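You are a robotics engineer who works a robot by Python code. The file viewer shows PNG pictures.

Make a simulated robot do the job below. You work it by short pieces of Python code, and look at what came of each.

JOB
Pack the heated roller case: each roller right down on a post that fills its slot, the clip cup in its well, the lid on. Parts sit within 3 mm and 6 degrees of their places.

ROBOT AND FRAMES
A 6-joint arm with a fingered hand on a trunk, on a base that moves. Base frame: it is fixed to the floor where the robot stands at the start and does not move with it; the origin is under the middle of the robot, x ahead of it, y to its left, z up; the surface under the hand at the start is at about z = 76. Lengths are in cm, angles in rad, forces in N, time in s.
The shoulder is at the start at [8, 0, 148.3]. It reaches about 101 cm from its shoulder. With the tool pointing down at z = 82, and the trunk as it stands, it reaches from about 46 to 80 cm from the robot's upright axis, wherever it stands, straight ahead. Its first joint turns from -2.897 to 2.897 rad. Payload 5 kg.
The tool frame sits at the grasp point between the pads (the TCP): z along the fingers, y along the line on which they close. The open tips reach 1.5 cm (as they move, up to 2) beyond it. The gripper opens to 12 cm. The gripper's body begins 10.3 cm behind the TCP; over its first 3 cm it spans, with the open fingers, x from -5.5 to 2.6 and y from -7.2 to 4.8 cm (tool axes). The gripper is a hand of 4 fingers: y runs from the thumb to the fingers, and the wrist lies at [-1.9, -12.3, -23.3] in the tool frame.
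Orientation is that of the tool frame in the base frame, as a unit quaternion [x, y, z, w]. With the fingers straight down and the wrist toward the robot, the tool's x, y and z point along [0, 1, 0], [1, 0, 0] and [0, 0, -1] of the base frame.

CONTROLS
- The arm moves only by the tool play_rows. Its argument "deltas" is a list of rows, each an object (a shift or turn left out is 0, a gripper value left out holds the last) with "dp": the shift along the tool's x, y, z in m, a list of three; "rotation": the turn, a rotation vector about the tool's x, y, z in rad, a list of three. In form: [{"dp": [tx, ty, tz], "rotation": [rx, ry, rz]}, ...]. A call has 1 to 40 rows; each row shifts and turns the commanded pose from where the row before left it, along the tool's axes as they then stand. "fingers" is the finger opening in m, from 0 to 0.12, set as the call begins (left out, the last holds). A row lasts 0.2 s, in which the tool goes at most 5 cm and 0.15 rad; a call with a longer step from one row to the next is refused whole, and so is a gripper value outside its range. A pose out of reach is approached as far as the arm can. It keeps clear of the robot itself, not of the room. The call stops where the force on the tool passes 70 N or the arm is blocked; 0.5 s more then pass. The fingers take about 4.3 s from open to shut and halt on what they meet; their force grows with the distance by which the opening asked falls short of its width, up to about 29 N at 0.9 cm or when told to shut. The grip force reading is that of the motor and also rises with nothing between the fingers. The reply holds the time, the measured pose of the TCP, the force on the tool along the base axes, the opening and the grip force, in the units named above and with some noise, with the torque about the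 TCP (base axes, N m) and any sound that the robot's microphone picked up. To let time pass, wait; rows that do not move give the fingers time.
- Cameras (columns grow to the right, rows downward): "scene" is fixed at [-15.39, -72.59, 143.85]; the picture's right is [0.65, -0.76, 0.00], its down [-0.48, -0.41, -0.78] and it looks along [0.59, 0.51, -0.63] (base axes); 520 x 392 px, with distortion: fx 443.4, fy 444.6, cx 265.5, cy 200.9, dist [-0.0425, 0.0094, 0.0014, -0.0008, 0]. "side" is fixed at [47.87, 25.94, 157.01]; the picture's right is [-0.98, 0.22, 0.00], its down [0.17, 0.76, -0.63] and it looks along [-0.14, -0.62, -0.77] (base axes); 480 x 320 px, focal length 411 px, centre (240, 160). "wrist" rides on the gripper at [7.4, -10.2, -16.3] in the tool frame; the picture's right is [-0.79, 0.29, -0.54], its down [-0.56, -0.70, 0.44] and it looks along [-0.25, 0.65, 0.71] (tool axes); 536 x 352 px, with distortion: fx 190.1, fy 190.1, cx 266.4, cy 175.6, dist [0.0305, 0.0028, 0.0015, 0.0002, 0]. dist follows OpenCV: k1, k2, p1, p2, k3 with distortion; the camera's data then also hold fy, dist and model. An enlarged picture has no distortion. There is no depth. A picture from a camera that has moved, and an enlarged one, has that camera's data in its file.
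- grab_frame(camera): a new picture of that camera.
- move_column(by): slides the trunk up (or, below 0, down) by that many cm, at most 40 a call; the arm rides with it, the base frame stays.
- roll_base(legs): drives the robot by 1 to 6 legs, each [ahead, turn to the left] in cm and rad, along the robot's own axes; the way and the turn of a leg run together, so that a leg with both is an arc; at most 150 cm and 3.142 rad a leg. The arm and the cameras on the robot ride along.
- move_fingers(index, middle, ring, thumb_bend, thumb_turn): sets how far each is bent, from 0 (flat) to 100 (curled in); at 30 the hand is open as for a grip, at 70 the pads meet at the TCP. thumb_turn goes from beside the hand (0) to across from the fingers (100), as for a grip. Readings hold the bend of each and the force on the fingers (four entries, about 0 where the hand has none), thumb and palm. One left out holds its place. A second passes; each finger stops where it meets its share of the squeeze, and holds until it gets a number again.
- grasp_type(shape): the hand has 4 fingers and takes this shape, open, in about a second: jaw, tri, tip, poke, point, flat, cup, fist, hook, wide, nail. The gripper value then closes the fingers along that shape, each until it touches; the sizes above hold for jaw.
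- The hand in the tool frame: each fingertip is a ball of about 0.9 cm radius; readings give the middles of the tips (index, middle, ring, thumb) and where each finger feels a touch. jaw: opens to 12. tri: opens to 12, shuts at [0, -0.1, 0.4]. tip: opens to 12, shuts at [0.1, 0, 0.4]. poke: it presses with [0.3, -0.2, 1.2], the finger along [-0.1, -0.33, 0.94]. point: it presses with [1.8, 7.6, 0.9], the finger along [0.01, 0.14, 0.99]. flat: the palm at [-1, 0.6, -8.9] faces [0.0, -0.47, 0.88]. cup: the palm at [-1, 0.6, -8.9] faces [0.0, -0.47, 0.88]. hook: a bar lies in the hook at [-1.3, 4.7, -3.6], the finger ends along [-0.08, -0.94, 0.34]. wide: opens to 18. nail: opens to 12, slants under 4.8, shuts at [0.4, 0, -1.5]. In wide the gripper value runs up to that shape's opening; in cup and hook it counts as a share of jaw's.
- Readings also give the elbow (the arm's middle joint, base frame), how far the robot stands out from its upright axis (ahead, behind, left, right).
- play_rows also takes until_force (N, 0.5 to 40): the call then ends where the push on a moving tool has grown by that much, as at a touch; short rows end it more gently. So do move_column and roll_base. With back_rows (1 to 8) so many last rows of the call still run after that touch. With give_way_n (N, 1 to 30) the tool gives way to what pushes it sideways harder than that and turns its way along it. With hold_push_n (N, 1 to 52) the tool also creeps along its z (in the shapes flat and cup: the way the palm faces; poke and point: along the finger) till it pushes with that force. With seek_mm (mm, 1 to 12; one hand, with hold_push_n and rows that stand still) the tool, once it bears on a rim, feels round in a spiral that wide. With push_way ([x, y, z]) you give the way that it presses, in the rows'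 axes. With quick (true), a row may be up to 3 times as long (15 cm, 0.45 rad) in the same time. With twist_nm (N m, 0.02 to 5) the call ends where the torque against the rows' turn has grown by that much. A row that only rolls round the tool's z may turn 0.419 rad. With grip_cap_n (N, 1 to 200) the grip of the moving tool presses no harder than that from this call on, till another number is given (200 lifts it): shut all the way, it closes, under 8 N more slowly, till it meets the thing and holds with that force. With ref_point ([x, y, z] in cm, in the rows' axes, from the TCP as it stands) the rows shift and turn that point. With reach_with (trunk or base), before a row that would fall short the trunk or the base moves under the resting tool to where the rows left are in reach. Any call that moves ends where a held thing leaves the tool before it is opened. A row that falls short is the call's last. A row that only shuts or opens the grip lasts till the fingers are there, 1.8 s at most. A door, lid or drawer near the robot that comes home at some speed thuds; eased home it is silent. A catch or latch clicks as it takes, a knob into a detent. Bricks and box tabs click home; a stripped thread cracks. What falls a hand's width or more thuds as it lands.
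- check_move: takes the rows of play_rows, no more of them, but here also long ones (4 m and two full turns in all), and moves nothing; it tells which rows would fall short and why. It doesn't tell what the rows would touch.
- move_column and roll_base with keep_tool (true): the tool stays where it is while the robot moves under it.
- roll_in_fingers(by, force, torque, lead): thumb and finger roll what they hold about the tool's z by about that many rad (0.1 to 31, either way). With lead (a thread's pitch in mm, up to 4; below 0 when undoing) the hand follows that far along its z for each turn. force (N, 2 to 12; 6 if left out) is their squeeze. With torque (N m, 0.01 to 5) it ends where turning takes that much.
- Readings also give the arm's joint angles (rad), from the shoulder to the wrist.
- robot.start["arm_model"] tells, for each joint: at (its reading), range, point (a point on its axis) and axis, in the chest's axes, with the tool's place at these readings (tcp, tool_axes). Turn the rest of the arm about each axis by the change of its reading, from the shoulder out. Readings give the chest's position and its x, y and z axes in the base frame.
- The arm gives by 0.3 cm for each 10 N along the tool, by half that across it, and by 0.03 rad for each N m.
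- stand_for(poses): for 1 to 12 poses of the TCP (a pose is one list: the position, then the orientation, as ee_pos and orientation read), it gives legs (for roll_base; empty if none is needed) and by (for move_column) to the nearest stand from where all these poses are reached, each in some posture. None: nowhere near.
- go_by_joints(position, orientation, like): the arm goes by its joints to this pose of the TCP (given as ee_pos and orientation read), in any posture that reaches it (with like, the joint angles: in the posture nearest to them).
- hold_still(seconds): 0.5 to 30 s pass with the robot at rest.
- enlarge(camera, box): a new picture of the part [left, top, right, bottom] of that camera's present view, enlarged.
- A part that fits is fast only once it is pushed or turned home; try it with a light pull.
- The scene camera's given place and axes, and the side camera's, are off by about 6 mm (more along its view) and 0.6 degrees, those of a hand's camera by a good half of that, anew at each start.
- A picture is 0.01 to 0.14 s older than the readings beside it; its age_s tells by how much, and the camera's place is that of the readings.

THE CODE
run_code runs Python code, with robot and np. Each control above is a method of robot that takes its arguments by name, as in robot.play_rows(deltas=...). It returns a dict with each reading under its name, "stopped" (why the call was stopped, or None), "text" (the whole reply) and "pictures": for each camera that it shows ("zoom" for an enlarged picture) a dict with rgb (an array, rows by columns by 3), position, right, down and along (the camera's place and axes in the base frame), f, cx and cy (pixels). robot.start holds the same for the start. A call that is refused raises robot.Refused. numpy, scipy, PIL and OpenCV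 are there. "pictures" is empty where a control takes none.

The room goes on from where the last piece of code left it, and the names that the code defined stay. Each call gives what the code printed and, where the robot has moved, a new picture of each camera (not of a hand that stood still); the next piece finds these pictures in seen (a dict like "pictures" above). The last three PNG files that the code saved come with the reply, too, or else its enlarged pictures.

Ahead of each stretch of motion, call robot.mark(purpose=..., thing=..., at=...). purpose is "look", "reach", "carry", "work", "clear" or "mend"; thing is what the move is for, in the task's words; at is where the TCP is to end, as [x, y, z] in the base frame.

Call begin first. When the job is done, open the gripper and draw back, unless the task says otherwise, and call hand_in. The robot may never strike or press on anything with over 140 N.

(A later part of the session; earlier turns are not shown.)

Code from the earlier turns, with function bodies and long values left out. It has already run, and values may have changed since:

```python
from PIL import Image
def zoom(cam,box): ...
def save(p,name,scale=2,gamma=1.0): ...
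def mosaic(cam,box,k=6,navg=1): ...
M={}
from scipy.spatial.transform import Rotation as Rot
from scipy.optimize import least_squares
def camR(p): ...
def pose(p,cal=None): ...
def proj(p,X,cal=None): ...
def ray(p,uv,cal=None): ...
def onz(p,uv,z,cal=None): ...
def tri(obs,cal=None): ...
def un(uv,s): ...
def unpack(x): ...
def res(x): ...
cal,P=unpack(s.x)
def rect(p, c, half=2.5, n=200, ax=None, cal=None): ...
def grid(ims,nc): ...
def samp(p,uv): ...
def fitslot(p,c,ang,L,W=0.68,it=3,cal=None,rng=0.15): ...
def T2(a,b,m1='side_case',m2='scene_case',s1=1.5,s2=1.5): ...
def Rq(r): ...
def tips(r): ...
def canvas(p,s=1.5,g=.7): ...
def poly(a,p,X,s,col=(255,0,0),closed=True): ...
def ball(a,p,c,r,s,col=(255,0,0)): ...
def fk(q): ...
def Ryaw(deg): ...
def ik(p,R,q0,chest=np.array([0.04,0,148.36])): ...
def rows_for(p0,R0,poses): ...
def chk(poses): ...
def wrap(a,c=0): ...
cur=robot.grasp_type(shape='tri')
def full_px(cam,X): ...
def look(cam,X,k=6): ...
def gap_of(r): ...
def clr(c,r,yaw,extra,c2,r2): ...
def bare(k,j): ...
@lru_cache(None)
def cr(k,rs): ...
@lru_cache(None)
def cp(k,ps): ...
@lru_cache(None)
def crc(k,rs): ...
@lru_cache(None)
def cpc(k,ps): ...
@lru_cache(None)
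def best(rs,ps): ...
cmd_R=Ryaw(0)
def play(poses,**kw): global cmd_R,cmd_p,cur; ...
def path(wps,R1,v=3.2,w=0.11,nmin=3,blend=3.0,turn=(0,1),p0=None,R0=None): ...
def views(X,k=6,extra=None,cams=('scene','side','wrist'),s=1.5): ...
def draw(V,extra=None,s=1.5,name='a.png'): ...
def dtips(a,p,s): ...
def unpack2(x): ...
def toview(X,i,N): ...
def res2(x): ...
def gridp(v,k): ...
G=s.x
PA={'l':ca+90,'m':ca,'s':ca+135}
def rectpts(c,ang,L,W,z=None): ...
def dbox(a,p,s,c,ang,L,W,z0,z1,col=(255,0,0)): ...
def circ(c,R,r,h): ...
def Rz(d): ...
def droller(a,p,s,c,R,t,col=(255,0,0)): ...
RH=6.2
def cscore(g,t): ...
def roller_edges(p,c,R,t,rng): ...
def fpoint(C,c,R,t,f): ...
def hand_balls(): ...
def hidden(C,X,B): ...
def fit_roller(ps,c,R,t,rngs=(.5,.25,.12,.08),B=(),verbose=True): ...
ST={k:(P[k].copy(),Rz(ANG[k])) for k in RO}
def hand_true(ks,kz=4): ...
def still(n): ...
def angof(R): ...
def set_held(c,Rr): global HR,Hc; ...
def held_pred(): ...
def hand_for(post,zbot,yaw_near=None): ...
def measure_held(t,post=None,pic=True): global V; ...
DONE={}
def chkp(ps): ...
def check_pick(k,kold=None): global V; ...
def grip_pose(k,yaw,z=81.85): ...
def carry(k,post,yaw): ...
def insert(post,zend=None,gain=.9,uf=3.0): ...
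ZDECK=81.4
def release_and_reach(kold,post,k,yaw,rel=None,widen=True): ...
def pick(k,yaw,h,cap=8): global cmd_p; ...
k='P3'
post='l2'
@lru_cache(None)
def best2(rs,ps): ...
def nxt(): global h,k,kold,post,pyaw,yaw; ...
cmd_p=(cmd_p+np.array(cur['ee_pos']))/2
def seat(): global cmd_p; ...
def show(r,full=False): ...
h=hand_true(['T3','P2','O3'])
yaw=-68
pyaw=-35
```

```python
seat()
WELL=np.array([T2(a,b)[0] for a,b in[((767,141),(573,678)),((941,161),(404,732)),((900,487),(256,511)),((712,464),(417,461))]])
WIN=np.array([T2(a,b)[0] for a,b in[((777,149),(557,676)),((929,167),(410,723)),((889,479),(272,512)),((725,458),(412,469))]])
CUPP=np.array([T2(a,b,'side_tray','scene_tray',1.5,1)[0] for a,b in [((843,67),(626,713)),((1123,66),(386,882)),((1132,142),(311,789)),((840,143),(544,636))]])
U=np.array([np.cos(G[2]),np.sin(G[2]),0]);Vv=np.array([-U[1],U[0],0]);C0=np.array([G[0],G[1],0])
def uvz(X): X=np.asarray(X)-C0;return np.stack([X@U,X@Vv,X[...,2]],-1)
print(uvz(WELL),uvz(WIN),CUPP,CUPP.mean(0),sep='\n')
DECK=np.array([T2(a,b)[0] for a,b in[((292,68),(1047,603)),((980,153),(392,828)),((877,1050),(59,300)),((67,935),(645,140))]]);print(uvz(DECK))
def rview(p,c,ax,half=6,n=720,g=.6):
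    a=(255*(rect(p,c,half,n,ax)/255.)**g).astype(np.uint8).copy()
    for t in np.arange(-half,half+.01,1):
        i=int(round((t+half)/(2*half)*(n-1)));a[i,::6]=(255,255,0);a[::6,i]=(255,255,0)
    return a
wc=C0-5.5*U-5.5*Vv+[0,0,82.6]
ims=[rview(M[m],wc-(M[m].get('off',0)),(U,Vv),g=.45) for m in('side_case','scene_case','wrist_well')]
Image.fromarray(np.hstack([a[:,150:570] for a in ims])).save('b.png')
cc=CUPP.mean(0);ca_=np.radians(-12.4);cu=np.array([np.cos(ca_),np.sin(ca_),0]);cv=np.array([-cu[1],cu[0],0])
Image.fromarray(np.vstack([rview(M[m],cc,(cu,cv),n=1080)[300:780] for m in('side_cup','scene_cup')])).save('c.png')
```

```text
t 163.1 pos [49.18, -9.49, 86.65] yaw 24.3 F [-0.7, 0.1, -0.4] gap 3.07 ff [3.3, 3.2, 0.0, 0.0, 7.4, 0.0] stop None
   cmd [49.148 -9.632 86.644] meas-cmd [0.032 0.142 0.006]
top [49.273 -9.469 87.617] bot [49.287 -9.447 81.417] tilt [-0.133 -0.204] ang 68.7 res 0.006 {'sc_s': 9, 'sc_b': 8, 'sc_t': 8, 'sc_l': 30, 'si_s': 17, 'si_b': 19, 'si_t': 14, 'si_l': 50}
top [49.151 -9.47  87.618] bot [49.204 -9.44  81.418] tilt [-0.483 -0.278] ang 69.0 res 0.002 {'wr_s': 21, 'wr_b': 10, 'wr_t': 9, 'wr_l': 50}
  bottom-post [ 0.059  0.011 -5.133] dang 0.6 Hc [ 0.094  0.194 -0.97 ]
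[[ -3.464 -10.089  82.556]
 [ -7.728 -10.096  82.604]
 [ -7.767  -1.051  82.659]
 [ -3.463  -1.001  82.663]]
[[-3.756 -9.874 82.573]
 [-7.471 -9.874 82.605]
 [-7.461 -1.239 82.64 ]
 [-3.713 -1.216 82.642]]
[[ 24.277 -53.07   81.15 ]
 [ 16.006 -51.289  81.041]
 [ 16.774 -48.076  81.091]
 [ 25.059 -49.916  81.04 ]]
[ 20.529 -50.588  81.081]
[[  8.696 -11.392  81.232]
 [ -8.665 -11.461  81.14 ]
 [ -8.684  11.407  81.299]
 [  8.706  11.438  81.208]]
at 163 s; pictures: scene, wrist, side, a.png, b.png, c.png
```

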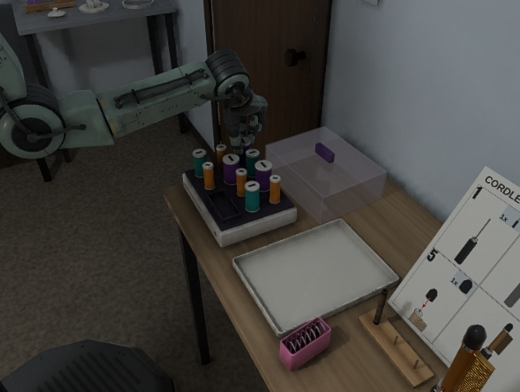

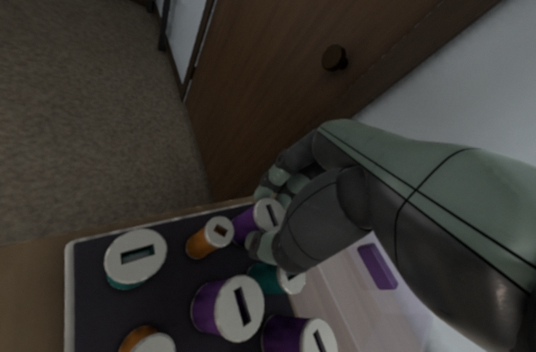

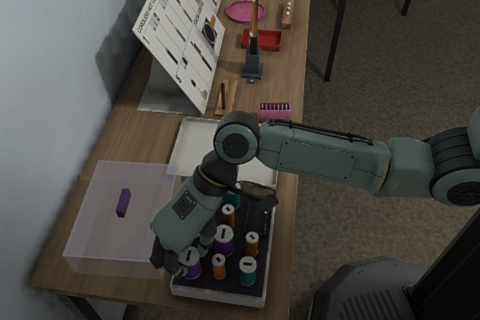

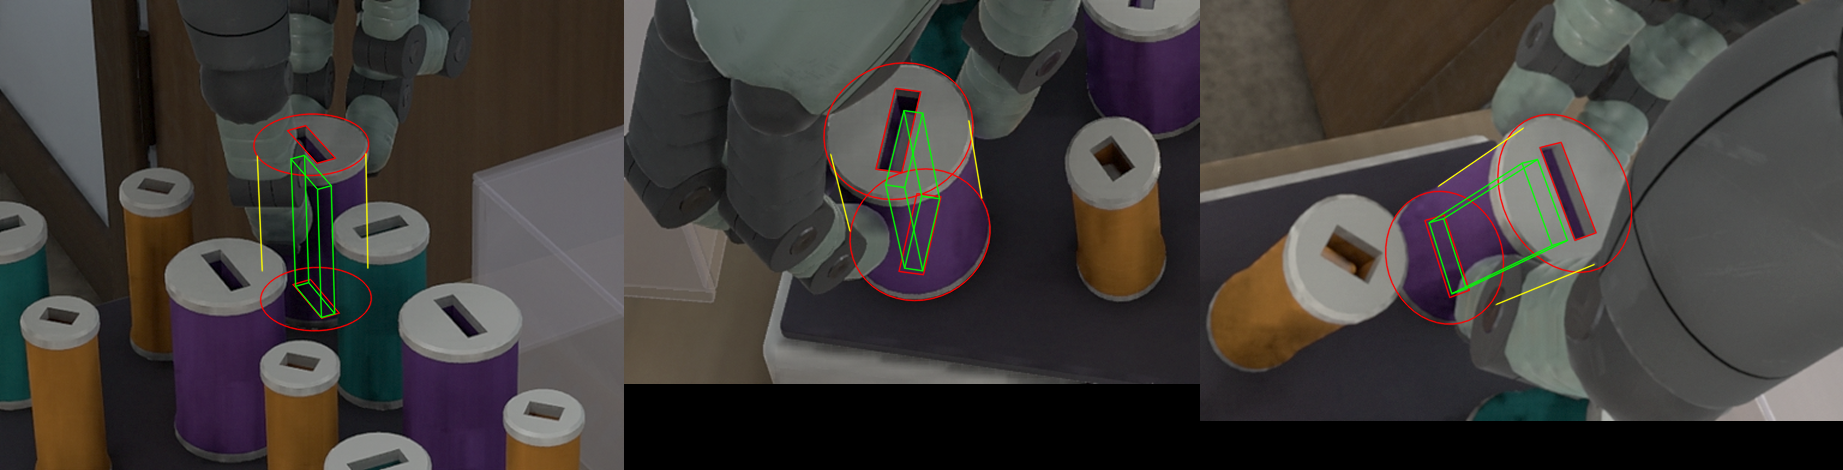

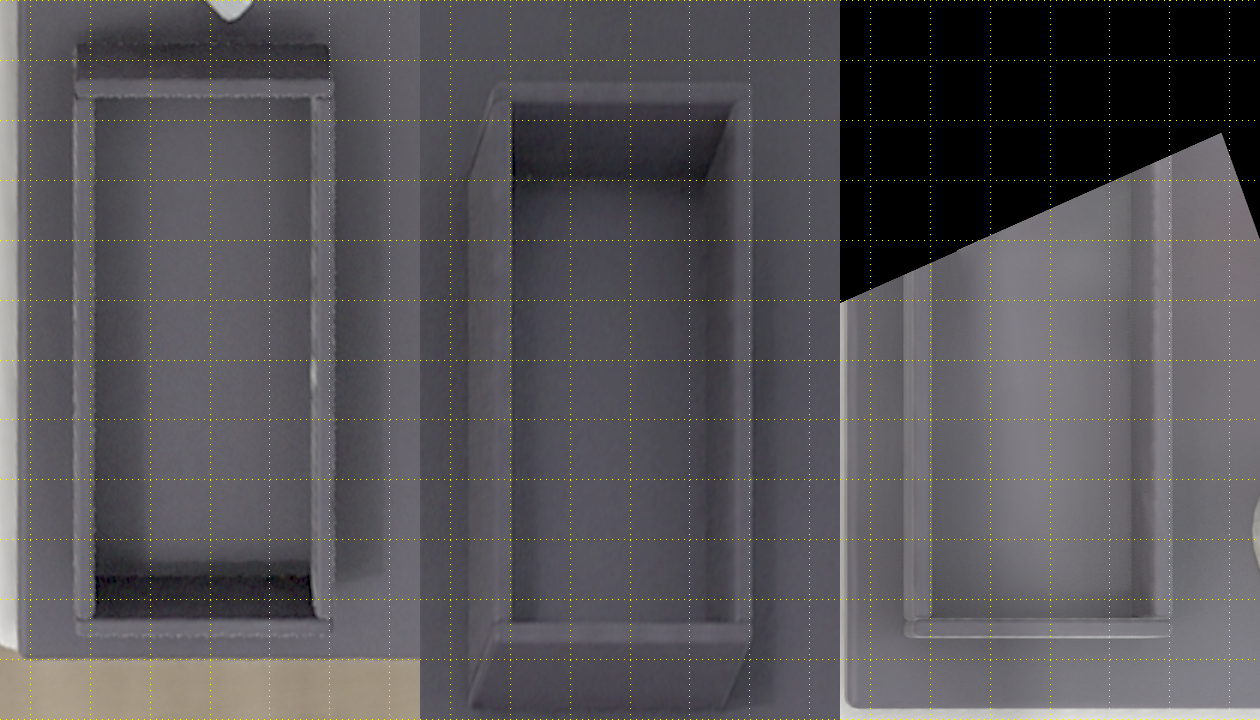

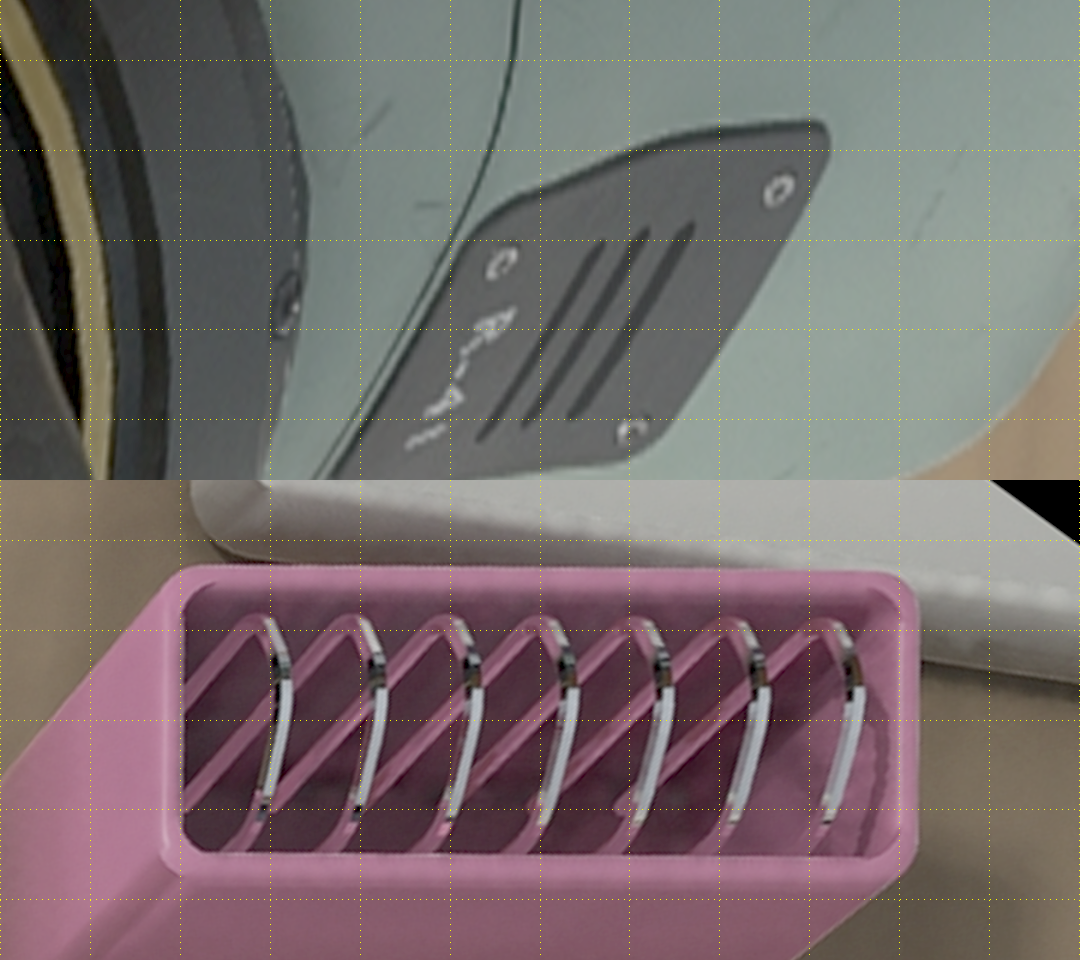

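```python
def pinkscore(g):
    r,gg,b=g[...,0],g[...,1],g[...,2];return ((r+b*1.5)/2.5-gg)/(r+gg+b+15)/.09
SPH=np.array([[np.cos(a)*np.cos(e),np.sin(a)*np.cos(e),np.sin(e)] for a in np.linspace(0,2*np.pi,16,endpoint=False) for e in np.linspace(-1.5,1.5,7)])
def box_feats(C,c,R,dim,rr):
    # silhouette edges of a box with centre c; rr: (radius of upright edges, radius of level edges)
    l=R.T@(C-c);h=np.array(dim)/2;F=[]
    for ax in range(3):
        i,j=[a for a in range(3) if a!=ax]
        for si in(1,-1):
            for sj in(1,-1):
                if (si*l[i]>h[i])!=(sj*l[j]>h[j]):
                    for t in np.linspace(-h[ax]+.55,h[ax]-.55,int(h[ax]*5)+2): F.append((ax,i,j,si,sj,t))
    return F
def box_pt(C,c,R,dim,rr,f):
    ax,i,j,si,sj,t=f;r=rr[0] if ax==2 else rr[1];q=np.zeros(3);q[ax]=t;q[i]=si*(dim[i]/2-r);q[j]=sj*(dim[j]/2-r)
    d=R.T@(C-c)-q;n=np.zeros(3);n[i]=-d[j];n[j]=d[i];n/=np.sqrt(n@n)
    if n[i]*si+n[j]*sj<0:n=-n
    return c+R@(q+r*n),R[:,ax],R@n
def box_edges(p,c,R,dim,rr,score,rng,B=()):
    C=pose(p)[0];sc=p['f']/np.linalg.norm(C-c);out=[]
    for f in box_feats(C,c,R,dim,rr):
        X,Tn,N=box_pt(C,c,R,dim,rr,f)
        if hidden(C,X,B): continue
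        uv=proj(p,X);tn=proj(p,X+.01*Tn)-uv;tn/=np.linalg.norm(tn);n=np.array([-tn[1],tn[0]])
        if n@(proj(p,X+.1*N)-uv)<0:n=-n
        ss=np.arange(-rng*sc-4,rng*sc+4.01,.5);pts=uv+ss[:,None]*n
        if pts.min()<1 or pts[:,0].max()>p['rgb'].shape[1]-2 or pts[:,1].max()>p['rgb'].shape[0]-2: continue
        g=samp(p,pts);q=score(g);ii=np.where((q[:-1]>.45)&(q[1:]<=.45))[0];ii=ii[(ii>=6)&(ii<len(ss)-7)]
        if not len(ii):continue
        i=ii[np.argmin(np.abs(ss[ii]))]
        if q[i-5]<.6: continue
        a_,b_=g[i-5],g[i+6];w=(g[i-5:i+7]-b_)@(a_-b_)/((a_-b_)@(a_-b_)+1e-6)
        out.append((p,f,uv+(ss[i-5]+.5*(np.clip(w,0,1).sum()-.5))*n,n,sc))
    return out
def fit_box(ps,c,R,dim,rr,score,rngs=(.5,.25,.12,.08),B=(),free=False):
    c=np.array(c,float);dim=np.array(dim,float);R0=R
    for rng in rngs:
        PS={id(p):pose(p) for p in ps};E=[e for p in ps for e in box_edges(p,c,R,dim,rr,score,rng,B)]
        def f(v):
            RR=Rot.from_rotvec(v[3:6]).as_matrix()@R;o=[]
            for p,ft,uv,n,sc in E:
                C,Rc=PS[id(p)];Y=(box_pt(C,c+v[:3],RR,dim+(v[6:] if free else 0),rr,ft)[0]-C)@Rc
                o.append(((p['f']*Y[0]/Y[2]+p['cx']-uv[0])*n[0]+(p['f']*Y[1]/Y[2]+p['cy']-uv[1])*n[1])/sc)
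            return np.r_[o,v[:3]*.02,Rot.from_matrix(RR@R0.T).as_rotvec()*([30,30,.05] if free else .05)]
        s=least_squares(f,np.zeros(9 if free else 6),loss='soft_l1' if rng>.2 else 'cauchy',f_scale=.02,max_nfev=15);c=c+s.x[:3];R=Rot.from_rotvec(s.x[3:6]).as_matrix()@R
        if free: dim=dim+s.x[6:]
    cnt={}
    for e,i in zip(E,np.abs(s.fun[:len(E)])<.03): kk=e[0]['cam'][:2]+str(e[1][0]);cnt[kk]=cnt.get(kk,0)+int(i)
    print('centre',c,'tilt',np.degrees(R[:2,2]),'ang %.2f'%angof(R),'dim',dim,'res %.3f'%np.median(np.abs(s.fun[:len(E)])),cnt,len(E))
    return c,R,dim
def dbox3(a,p,s,c,R,dim,col=(255,0,0)):
    A,B=[np.array([c+R@(np.array([i,j,z])*dim/2) for i,j in((1,1),(-1,1),(-1,-1),(1,-1))]) for z in(-1,1)]
    poly(a,p,A,s,col);poly(a,p,B,s,col)
    for i in range(4): poly(a,p,np.array([A[i],B[i]]),s,col,False)
VC={cm:look(cm,[20.5,-50.5,78.6]) for cm in('scene','side')}
CRR=(.35,.1)
cupc,cupR,CUPD=fit_box(list(VC.values()),[20.53,-50.59,78.6],Rz(-12.6),[8.4,3.4,5],CRR,pinkscore,free=True)
draw(VC,lambda a,p,s:dbox3(a,p,s,cupc,cupR,CUPD),1.6)
WC=C0-5.6*U-5.5*Vv;print(WC)
ya=angof(cupR);yb=np.degrees(G[2])-90
r=robot.check_move(deltas=rows_for(cmd_p,cmd_R,[(cmd_p+[0,0,6],cmd_R),([*cupc[:2],90],Ryaw(ya)),([*cupc[:2],80.5],Ryaw(ya)),([*cupc[:2],92],Ryaw(ya)),([*WC[:2],94],Ryaw(yb)),([*WC[:2],85.6],Ryaw(yb))]));print(r['text'])
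for z in(85.6,90,94): print(ik(np.array([*WC[:2],z]),Ryaw(yb),[.2,0,0,1.9,-.6,-1.7,1.5],np.array([-10.9,0,148.35])))
```

```text
centre [ 20.513 -50.612  78.684] tilt [0.009 0.744] ang -12.74 dim [8.476 3.413 4.908] res 0.008 {'sc0': 44, 'sc1': 20, 'sc2': 20, 'si0': 24, 'si1': 16, 'si2': 23} 163
[ 33.853 -18.155   0.   ]
every row is in reach
fingertips at the last pose, as now bent (base frame): [[33.9, -20.7, 85.1], [31.7, -20.0, 85.2], [30.9, -16.4, 93.3], [34.7, -15.8, 85.3]]
(array([ 0.152,  0.046,  0.   ,  1.668, -0.65 , -1.82 ,  1.664]), np.float64(6.710230638863738e-09))
(array([ 0.152,  0.056,  0.   ,  1.785, -0.674, -1.921,  1.582]), np.float64(3.013393026432394e-13))
(array([ 0.152,  0.076,  0.   ,  1.88 , -0.705, -2.007,  1.503]), np.float64(0.08056682150957355))
at 163 s; pictures: scene, wrist, side, a.png
```

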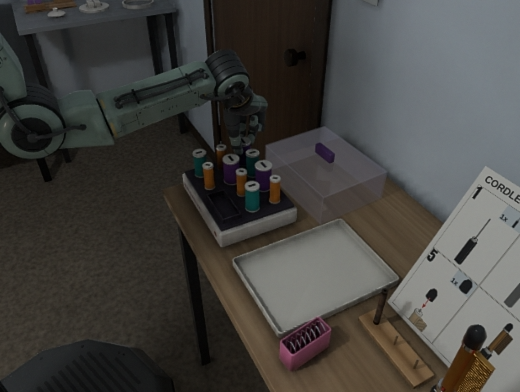

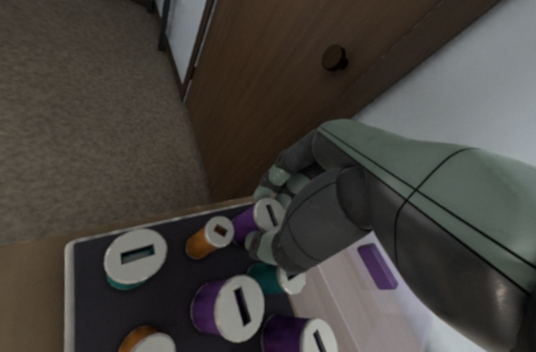

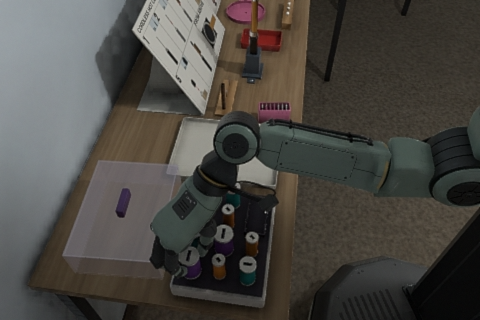

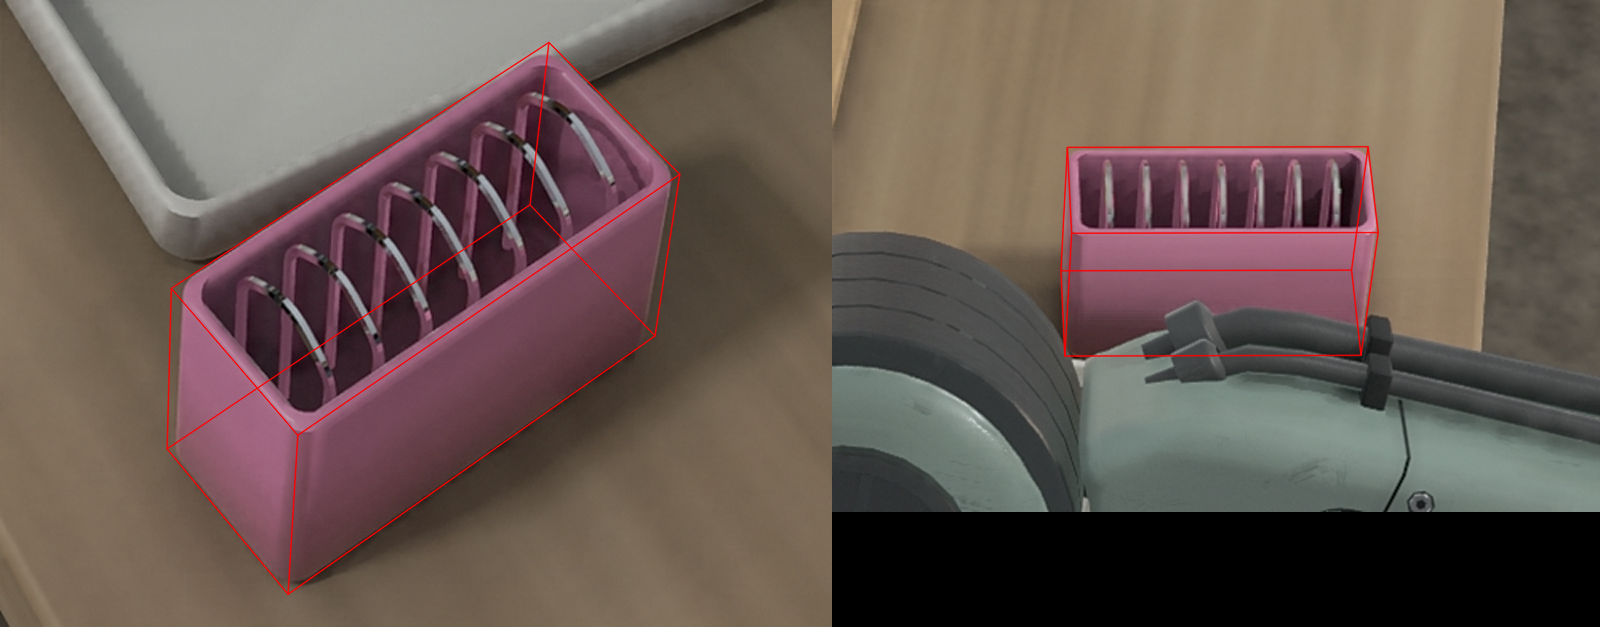

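```python
for rr in((.35,.1),(.4,.15),(.3,.15),(.3,.08)):
    print(rr,end=' ');fit_box(list(VC.values())+[M['side_tray']],[20.53,-50.59,78.6],Rz(-12.6),[8.4,3.4,5],rr,pinkscore,rngs=(.25,.12,.08))
robot.mark(purpose='clear',thing='large roller',at=(cmd_p+[0,0,3.2]).tolist())
play(still(1),fingers=.044);assert max(cur['finger forces'])<1
DONE[k]=post;ST[k]=(np.array([*P[post][:2],ZDECK+RH]),Rz(PA[post[0]]))
play(path([cmd_p+[0,0,3.2]],cmd_R,v=1.6))
R=Ryaw(ya);gp=np.array([*cupc[:2],80.45])
robot.mark(purpose='reach',thing='clip cup',at=gp.tolist())
ps=path([[*cmd_p[:2],92.5],[*gp[:2],91],[*gp[:2],83.4]],R,blend=4,turn=(.05,.88));chkp(ps);play(ps,fingers=.10)
V=views(cupc+[0,0,3],k=5,extra=dtips,s=1.2)
fit_box([V['scene'],V['side']],cupc,Rz(ya),[8.4,3.4,5],CRR,pinkscore,B=hand_balls())
```

```text
(0.35, 0.1) centre [ 20.524 -50.601  78.65 ] tilt [0.014 0.355] ang -12.78 dim [8.4 3.4 5. ] res 0.017 {'sc0': 44, 'sc1': 19, 'sc2': 21, 'si0': 50, 'si1': 0, 'si2': 16} 247
(0.4, 0.15) centre [ 20.477 -50.597  78.673] tilt [0.072 0.897] ang -12.72 dim [8.4 3.4 5. ] res 0.016 {'sc0': 45, 'sc1': 9, 'sc2': 11, 'si0': 44, 'si1': 22, 'si2': 24} 246
(0.3, 0.15) centre [ 20.493 -50.602  78.673] tilt [0.107 0.897] ang -12.71 dim [8.4 3.4 5. ] res 0.021 {'sc0': 44, 'sc1': 11, 'sc2': 13, 'si0': 41, 'si1': 14, 'si2': 30} 249
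(0.3, 0.08) centre [ 20.531 -50.599  78.64 ] tilt [-0.072  0.165] ang -12.72 dim [8.4 3.4 5. ] res 0.013 {'sc0': 44, 'sc1': 20, 'sc2': 26, 'si0': 49, 'si1': 4, 'si2': 23} 247
t 164.5 pos [49.17, -9.48, 86.65] yaw 24.3 F [0.1, 0.8, 1.6] gap 4.32 ff [0.0, 0.1, 0.0, 0.1, 0.1, 0.0] stop None
    {'mean force': [-0.3, 0.21, 0.14]}
   cmd [49.164 -9.561 86.647] meas-cmd [0.006 0.081 0.003]
t 165.6 pos [49.06, -9.57, 89.75] yaw 24.3 F [-0.1, 0.4, -0.1] gap 4.33 ff [0.0, 0.0, 0.1, 0.0, 0.0, 0.0] stop None
   cmd [49.164 -9.561 89.847] meas-cmd [-0.104 -0.009 -0.097]
t 170.9 pos [20.41, -50.67, 83.24] yaw -12.9 F [1.0, 0.4, 0.4] gap 10.14 ff [0.0, 0.0, 0.0, 0.0, 0.1, 0.0] stop None
   cmd [ 20.513 -50.612  83.4  ] meas-cmd [-0.103 -0.058 -0.16 ]
centre [ 20.541 -50.577  78.595] tilt [-0.403  0.567] ang -13.00 dim [8.4 3.4 5. ] res 0.019 {'sc0': 39, 'sc1': 10, 'sc2': 9, 'si0': 26, 'si1': 9, 'si2': 5} 160
at 171 s; pictures: scene, wrist, side, a.png
```

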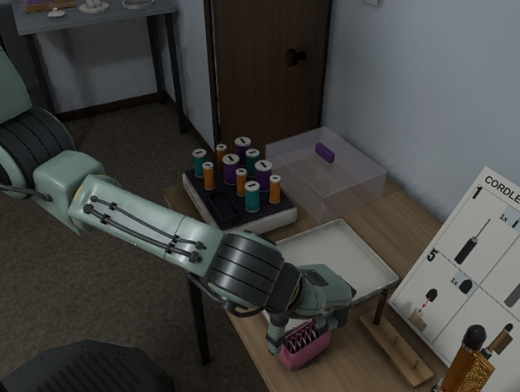

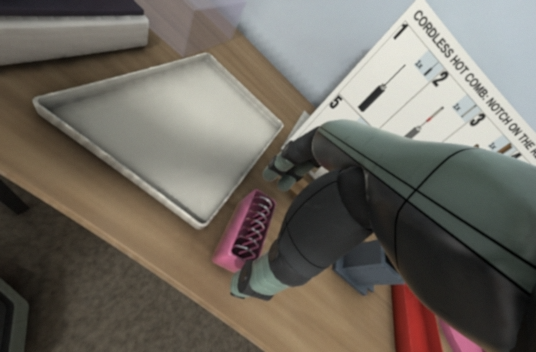

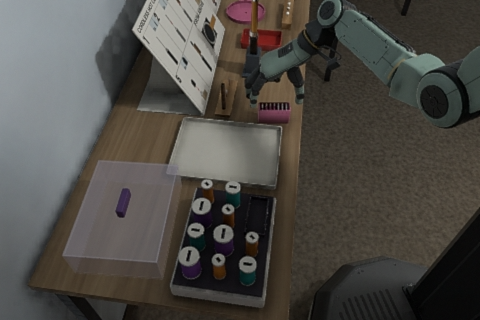

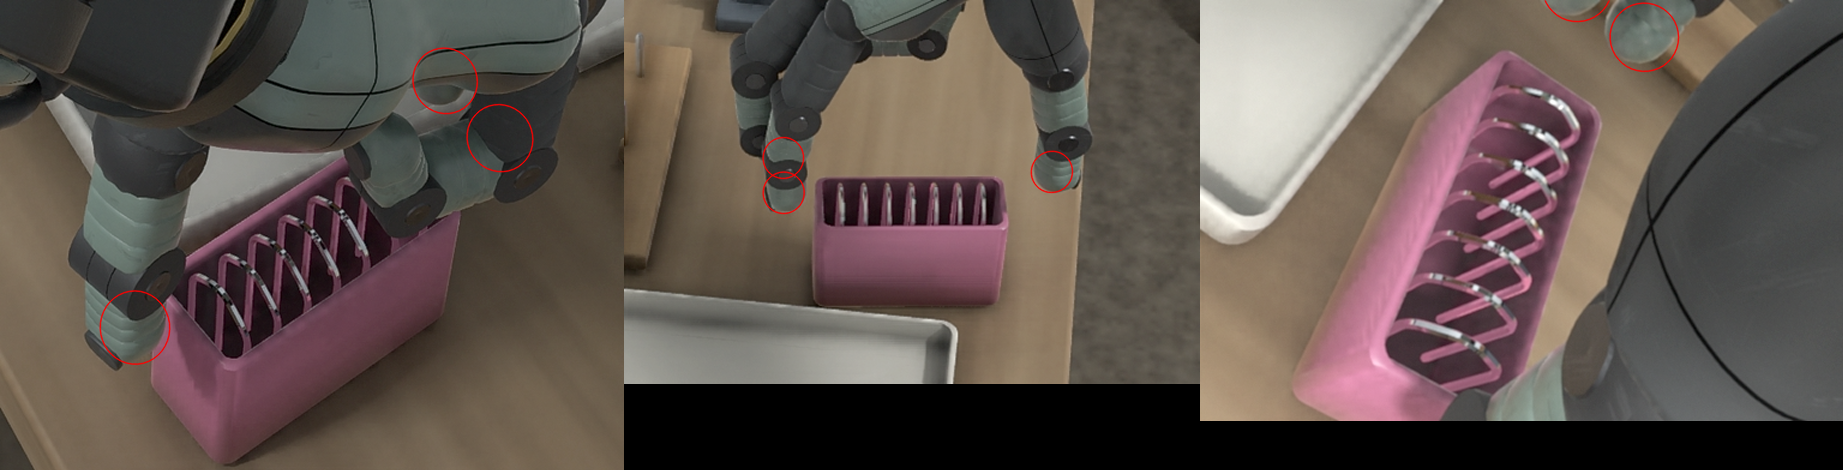

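```python
def thumb_view(name='a.png'):
    R=Rq(cur);p0=np.array(cur['ee_pos']);p=look('side',p0+[0,0,2]);ims=[]
    for x in(0,1.1):
        a=rview(p,p0+R@[x,0,-2],(R[:,1],-R[:,2]),half=9,n=1260,g=.7);ims.append(a[350:900])
    Image.fromarray(np.vstack(ims)).save(name)
print(cur['fingertips']);thumb_view()
for kk in DONE:
    print(kk,DONE[kk],end=' ');ST[kk]=fit_roller([look(cm,ST[kk][0]-[0,0,3]) for cm in('scene','side')],np.array([*P[DONE[kk]][:2],87.6]),Rz(PA[DONE[kk][0]]),kk[0],rngs=(.25,.12,.08),verbose=False)
    print(uvz(ST[kk][0]),'%.1f'%wrap(angof(ST[kk][1])-PA[DONE[kk][0]]),np.degrees(ST[kk][1][:2,2]))
```

```text
[[1.21, 5.87, 0.48], [-1.09, 5.83, 0.53], [-3.34, -0.94, -6.48], [0.04, -5.99, 0.41]]
O1 s2 [ 0.049 -2.732 87.6  ] -0.3 [-0.057 -0.257]
O4 s3 [-5.525  2.756 87.602] 0.8 [ 0.03  -0.124]
P3 l2 [ 0.035  2.764 87.597] 1.0 [-0.013  0.   ]
T2 m1 [-0.035 -8.276 87.598] -1.2 [ 0.041 -0.022]
O2 s1 [ 5.446 -8.226 87.596] 0.7 [-0.119 -0.154]
T1 m2 [ 5.44   2.805 87.604] 0.1 [-0.173 -0.135]
T3 m3 [-5.464  8.297 87.609] -0.3 [-0.05  0.16]
P2 l1 [ 5.463 -2.755 87.602] 1.0 [-0.016 -0.191]
O3 s4 [-0.017  8.212 87.596] -0.7 [-0.014  0.13 ]
P1 l3 [ 5.527  8.265 87.603] 1.0 [-0.138  0.094]
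at 171 s; pictures: a.png
```

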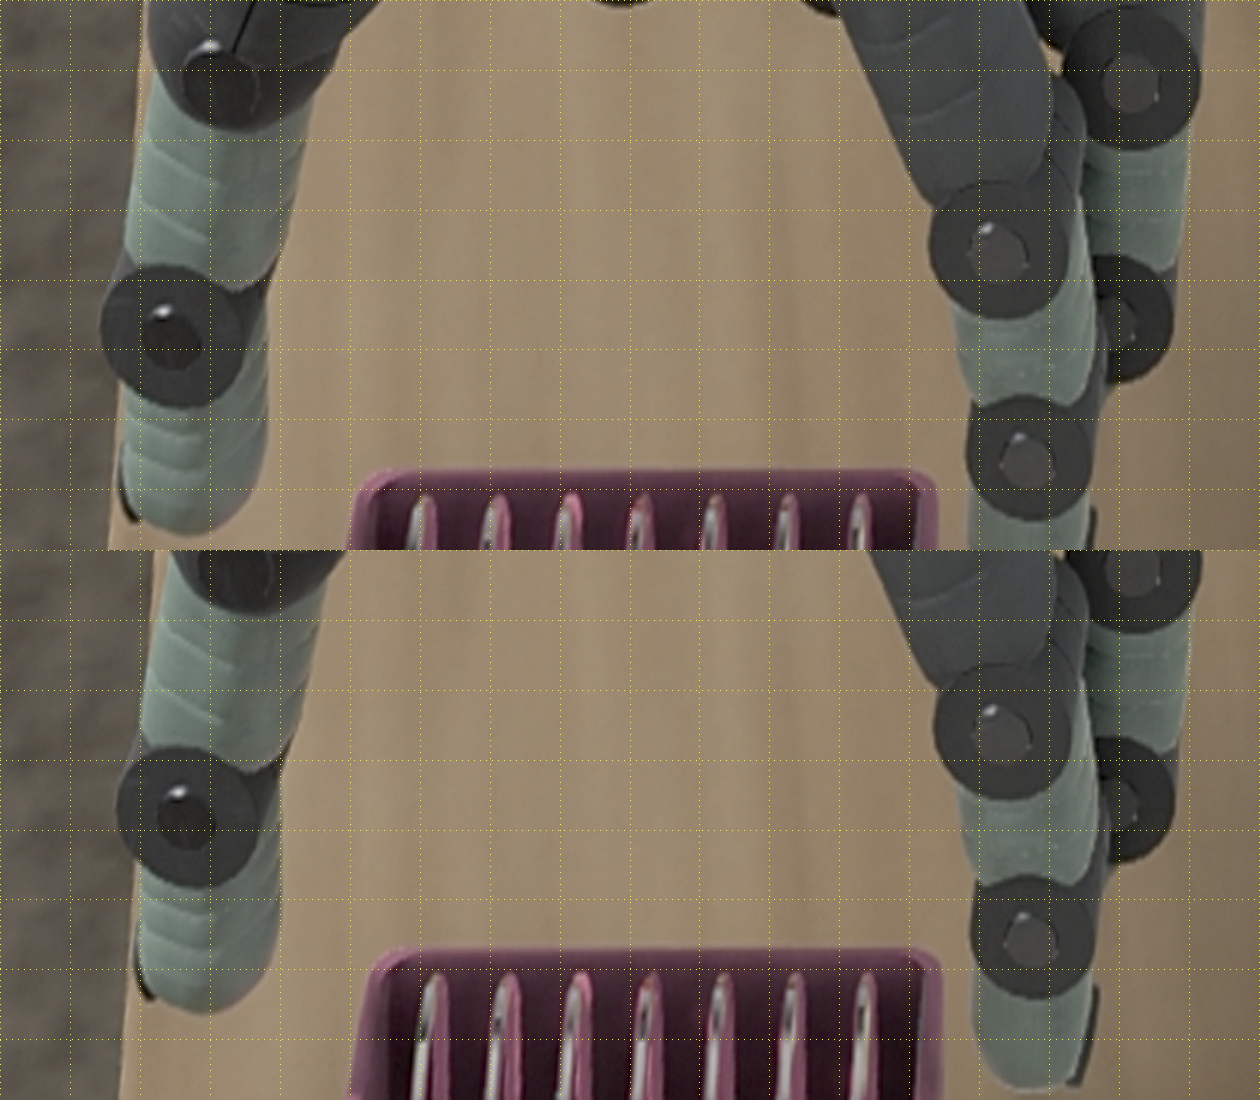

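```python
CUPD=np.array([8.43,3.4,5.]);CRR=(.3,.08)
cupc=np.array([20.53,-50.6,78.65]);cupR=Rz(-12.74)
pw=look('wrist',cupc,3)
cw,Rw,_=fit_box([pw],cupc,cupR,CUPD,CRR,pinkscore,B=hand_balls())
R=Ryaw(ya);d=R.T@(cw-cupc);print('wrist - fixed in tool axes',d)
cmd_p=np.array(cur['ee_pos'])-R@[np.clip(d[0]/2,-.1,.1),.15,0]
gp=np.array([*cupc[:2],80.45]);play(path([gp],R,v=1.3))
assert np.linalg.norm(cur['wrist_force'])<3
play(still(1),fingers=0.0,grip_cap_n=10);print(cur['fingertips'],cur.get('touch'))
def measure_cup(pic=True,cams=('scene','side')):
    global V
    c,Rr=held_pred();V={cm:look(cm,c,5 if cm!='wrist' else 2.6) for cm in('scene','side','wrist')};B=hand_balls()
    c,Rr,_=fit_box([V[cm] for cm in cams],c,Rr,CUPD,CRR,pinkscore,B=B)
    cw,Rw,_=fit_box([V['wrist']],c,Rr,CUPD,CRR,pinkscore,B=B)
    set_held(c,Rr);print('bottom uvz',uvz(c-Rr[:,2]*2.5),'wrist',uvz(cw-Rw[:,2]*2.5),'Hc',Hc,'in wrist',Rq(cur).T@(cw-cur['ee_pos']),np.degrees(Rot.from_matrix(Rq(cur).T@Rw@Ryaw(0)).as_rotvec()))
    def ex(a,p,s):
        dbox3(a,p,s,*((c,Rr) if p['cam']!='wrist' else (cw,Rw)),CUPD);poly(a,p,rectpts(WC,np.degrees(G[2]),3.7,8.7,82.6),s,(0,255,0))
    draw(V,ex,1.2);return c,Rr
set_held(cupc,cupR);c,Rr=measure_cup()
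```

```text
centre [ 20.594 -50.601  78.499] tilt [3.329 2.602] ang -13.57 dim [8.43 3.4  5.  ] res 0.010 {'wr0': 26, 'wr1': 16, 'wr2': 4} 68
wrist - fixed in tool axes [0.013 0.062 0.151]
t 171.8 pos [20.71, -50.51, 80.45] yaw -12.8 F [0.3, 0.1, 0.1] gap 10.14 ff [0.1, 0.0, 0.0, 0.2, 0.0, 0.0] stop None
   cmd [ 20.53 -50.6   80.45] meas-cmd [0.18 0.09 0.  ]
t 173.7 pos [20.69, -50.49, 80.44] yaw -12.9 F [0.0, 0.0, 0.7] gap 8.0 ff [4.5, 5.1, 0.0, 0.1, 9.5, 0.0] stop None
    {'mean force': [0.04, 0.07, 0.15]}
   cmd [ 20.53 -50.6   80.45] meas-cmd [ 0.16  0.11 -0.01]
[[1.16, 4.78, 0.48], [-1.12, 4.79, 0.49], [-3.31, -0.87, -7.16], [0.11, -5.2, 0.4]] [[1.04, 4.21, 0.48], [-1.13, 4.21, 0.44], None, [-0.02, -4.26, 0.36]]
centre [ 20.506 -50.523  78.608] tilt [-0.545  1.132] ang -13.25 dim [8.43 3.4  5.  ] res 0.011 {'sc0': 23, 'sc1': 12, 'sc2': 6, 'si0': 28, 'si1': 14, 'si2': 5} 112
centre [ 20.14  -50.319  79.121] tilt [-10.188  11.823] ang -12.01 dim [8.43 3.4  5.  ] res 0.028 {'wr0': 21, 'wr1': 8, 'wr2': 3} 62
bottom uvz [ -6.06  -40.545  76.109] wrist [ -5.913 -40.77   76.716] Hc [ 0.07  -0.04   1.842] in wrist [ 0.042 -0.569  1.321] [-12.996  -9.402   0.168]
at 174 s; pictures: scene, wrist, side, a.png
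```

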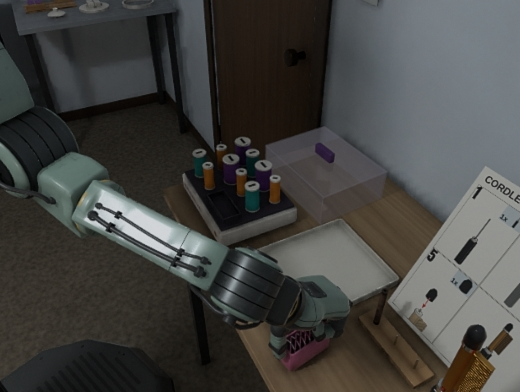

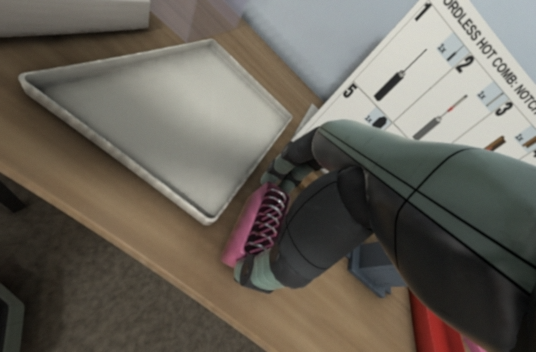

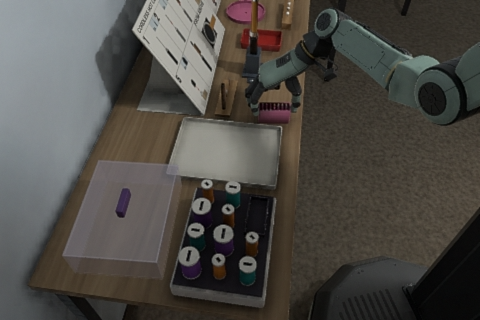

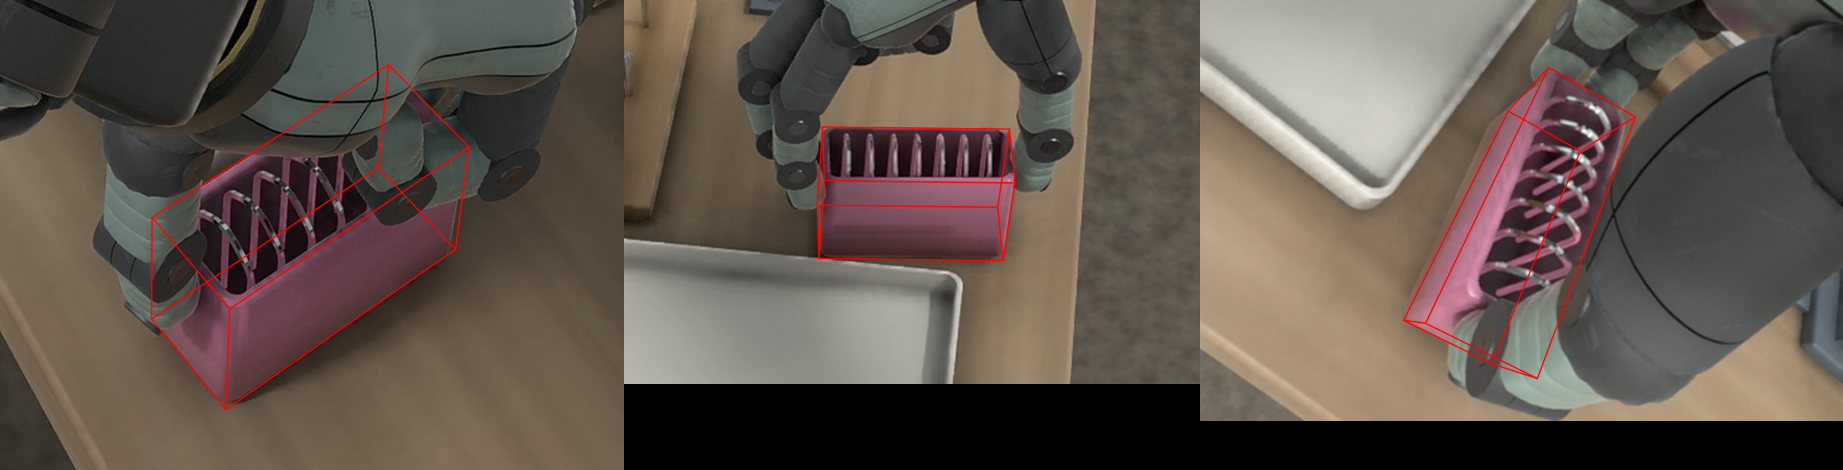

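```python
set_held([20.52,-50.54,78.65],Rz(-13.0))
def cup_hand(zb,du=0,dv=0):
    R=Rz(yb)@HR.T;return WC+du*U+dv*Vv+[0,0,zb+2.5]-R@Hc,R
hp,hR=cup_hand(83.6,dv=-.15)
robot.mark(purpose='carry',thing='clip cup',at=cup_hand(ZDECK)[0].tolist())
ps=path([[*cmd_p[:2],92.5],[*hp[:2],92.5],hp],hR,blend=5,turn=(.14,.8),v=2.8);chkp(ps);print(len(ps))
play(ps);print(cur['fingertips'],cur.get('touch'),Rq(cur)[:,2])
c,Rr=measure_cup()
```

```text
37
t 181.4 pos [33.86, -18.29, 88.14] yaw -111.5 F [0.1, 0.9, -1.1] gap 7.99 ff [4.6, 5.0, 0.1, 0.0, 9.5, 0.1] stop None
   cmd [ 33.737 -18.296  87.9  ] meas-cmd [0.123 0.006 0.24 ]
[[1.16, 4.78, 0.48], [-1.12, 4.79, 0.49], [-3.31, -0.49, -7.71], [0.11, -5.2, 0.4]] [[1.01, 4.25, 0.59], [-1.09, 4.12, 0.43], None, [0.0, -4.35, 0.37]] [ 0. -0. -1.]
centre [ 33.667 -17.911  86.159] tilt [ 3.097 -0.996] ang -111.37 dim [8.43 3.4  5.  ] res 0.009 {'sc0': 15, 'sc1': 6, 'sc2': 4, 'si0': 10, 'si1': 4, 'si2': 3} 50
centre [ 34.404 -17.823  86.544] tilt [ 2.265 -0.072] ang -114.37 dim [8.43 3.4  5.  ] res 0.017 {'wr0': 17, 'wr1': 10, 'wr2': 10} 50
bottom uvz [-6.004 -5.35  83.663] wrist [-5.303 -5.022 84.046] Hc [-0.205 -0.333  1.741] in wrist [ 0.335 -0.633  1.596] [-0.816 -2.115  2.932]
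at 181 s; pictures: scene, wrist, side, a.png
```

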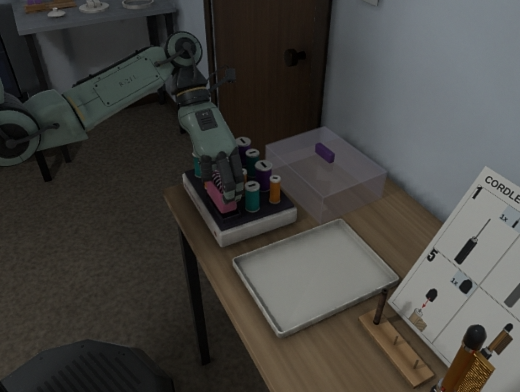

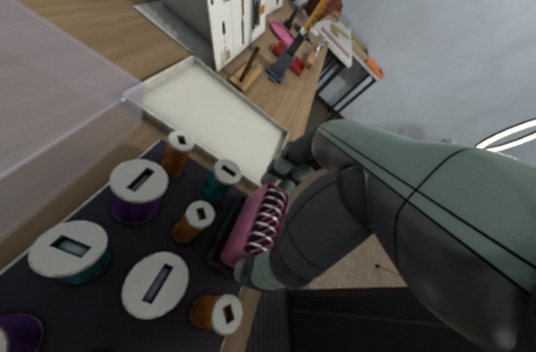

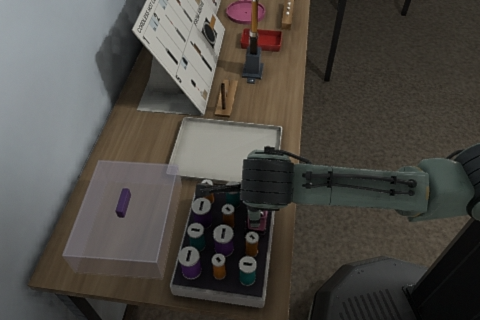

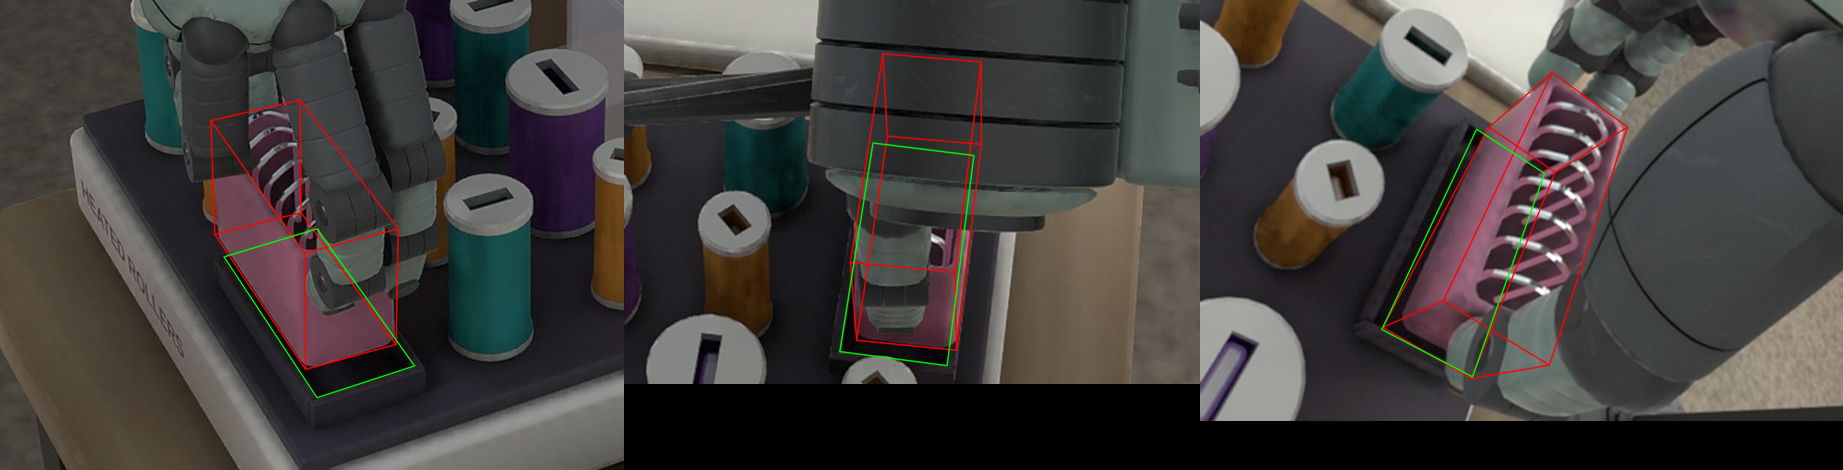

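```python
def wrist_corr(ks,kz=4):
    c0=np.array(cur['ee_pos']);R0=Rq(cur);ims={}
    for k in ks:
        uv=full_px('wrist',ST[k][0])
        if 15<uv[0]<520 and 15<uv[1]<340 and (ST[k][0]-c0-R0@[7.4,-10.2,-16.3])@(R0@[-.25,.65,.71])>5: ims[k]=look('wrist',ST[k][0]-[0,0,1.5],kz)
    v=np.zeros(6)
    def mv(v,k):
        Q=Rot.from_rotvec(-v[3:]).as_matrix();return Q@(ST[k][0]-c0-v[:3])+c0,Q@ST[k][1]
    for rng in(.4,.2,.1,.08):
        with np.errstate(invalid='ignore'):
            E={k:[e for e in roller_edges(p,*mv(v,k),k[0],rng) if (rng<.3 or e[1][0]!='l') and np.isfinite(e[2]).all()] for k,p in ims.items()}
        PS={k:pose(p) for k,p in ims.items()}
        def f(v):
            o=[]
            for k in E:
                cc,RR=mv(v,k);C,Rc=PS[k]
                for p,ft,uv,n,sc in E[k]:
                    Y=(fpoint(C,cc,RR,k[0],ft)[0]-C)@Rc
                    o.append(((p['f']*Y[0]/Y[2]+p['cx']-uv[0])*n[0]+(p['f']*Y[1]/Y[2]+p['cy']-uv[1])*n[1])/sc)
            return np.r_[o,np.tile(np.r_[v[:3]/.2*.01,v[3:]/.003*.01],9)]
        s=least_squares(f,v,loss='soft_l1',f_scale=.02,max_nfev=12);v=s.x
    print('wrist corr',v,{k:len(E[k]) for k in E},'res %.3f'%np.median(np.abs(s.fun)))
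    Q=Rot.from_rotvec(v[3:]).as_matrix()
    def fix(p):
        q=dict(p);q['position']=Q@(p['position']-c0)+c0+v[:3]
        for a in('right','down','along'): q[a]=Q@p[a]
        return q
    return fix
def measure_cup():
    global V
    c,Rr=held_pred();fix=wrist_corr(['O1','T2','O2','P2','O4'])
    V={cm:look(cm,c-[0,0,1],6) for cm in('scene','side')};V['wrist']=fix(look('wrist',c,2.6));B=hand_balls()
    c,Rr,_=fit_box(list(V.values()),c,Rr,CUPD,CRR,pinkscore,B=B,rngs=(.4,.25,.12,.08))
    set_held(c,Rr);print('bottom uvz',uvz(c-Rr[:,2]*2.5),'tilt u,v',np.degrees([Rr[:,2]@U,Rr[:,2]@Vv]),'dang',angof(Rr)-yb,'Hc',Hc)
    def ex(a,p,s):
        dbox3(a,p,s,c,Rr,CUPD);poly(a,p,rectpts(WC,np.degrees(G[2]),3.7,8.7,82.6),s,(0,255,0))
    for n,cm in zip('abc',V): draw({cm:V[cm]},ex,2,n+'.png')
    return c,Rr
c,Rr=measure_cup()
```

```text
wrist corr [-0.281  0.22   0.054 -0.001 -0.003 -0.001] {'O1': 100, 'T2': 116, 'O2': 96, 'P2': 112, 'O4': 101} res 0.007
centre [ 33.67  -17.889  86.147] tilt [ 2.706 -0.738] ang -111.80 dim [8.43 3.4  5.  ] res 0.024 {'sc0': 16, 'sc1': 6, 'sc2': 5, 'si0': 6, 'si1': 2, 'si2': 7, 'wr0': 6, 'wr1': 6, 'wr2': 7} 101
bottom uvz [-5.99  -5.333 83.65 ] tilt u,v [2.788 0.31 ] dang -0.2066691009857493 Hc [-0.211 -0.355  1.753]
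at 181 s; pictures: a.png, b.png, c.png
```

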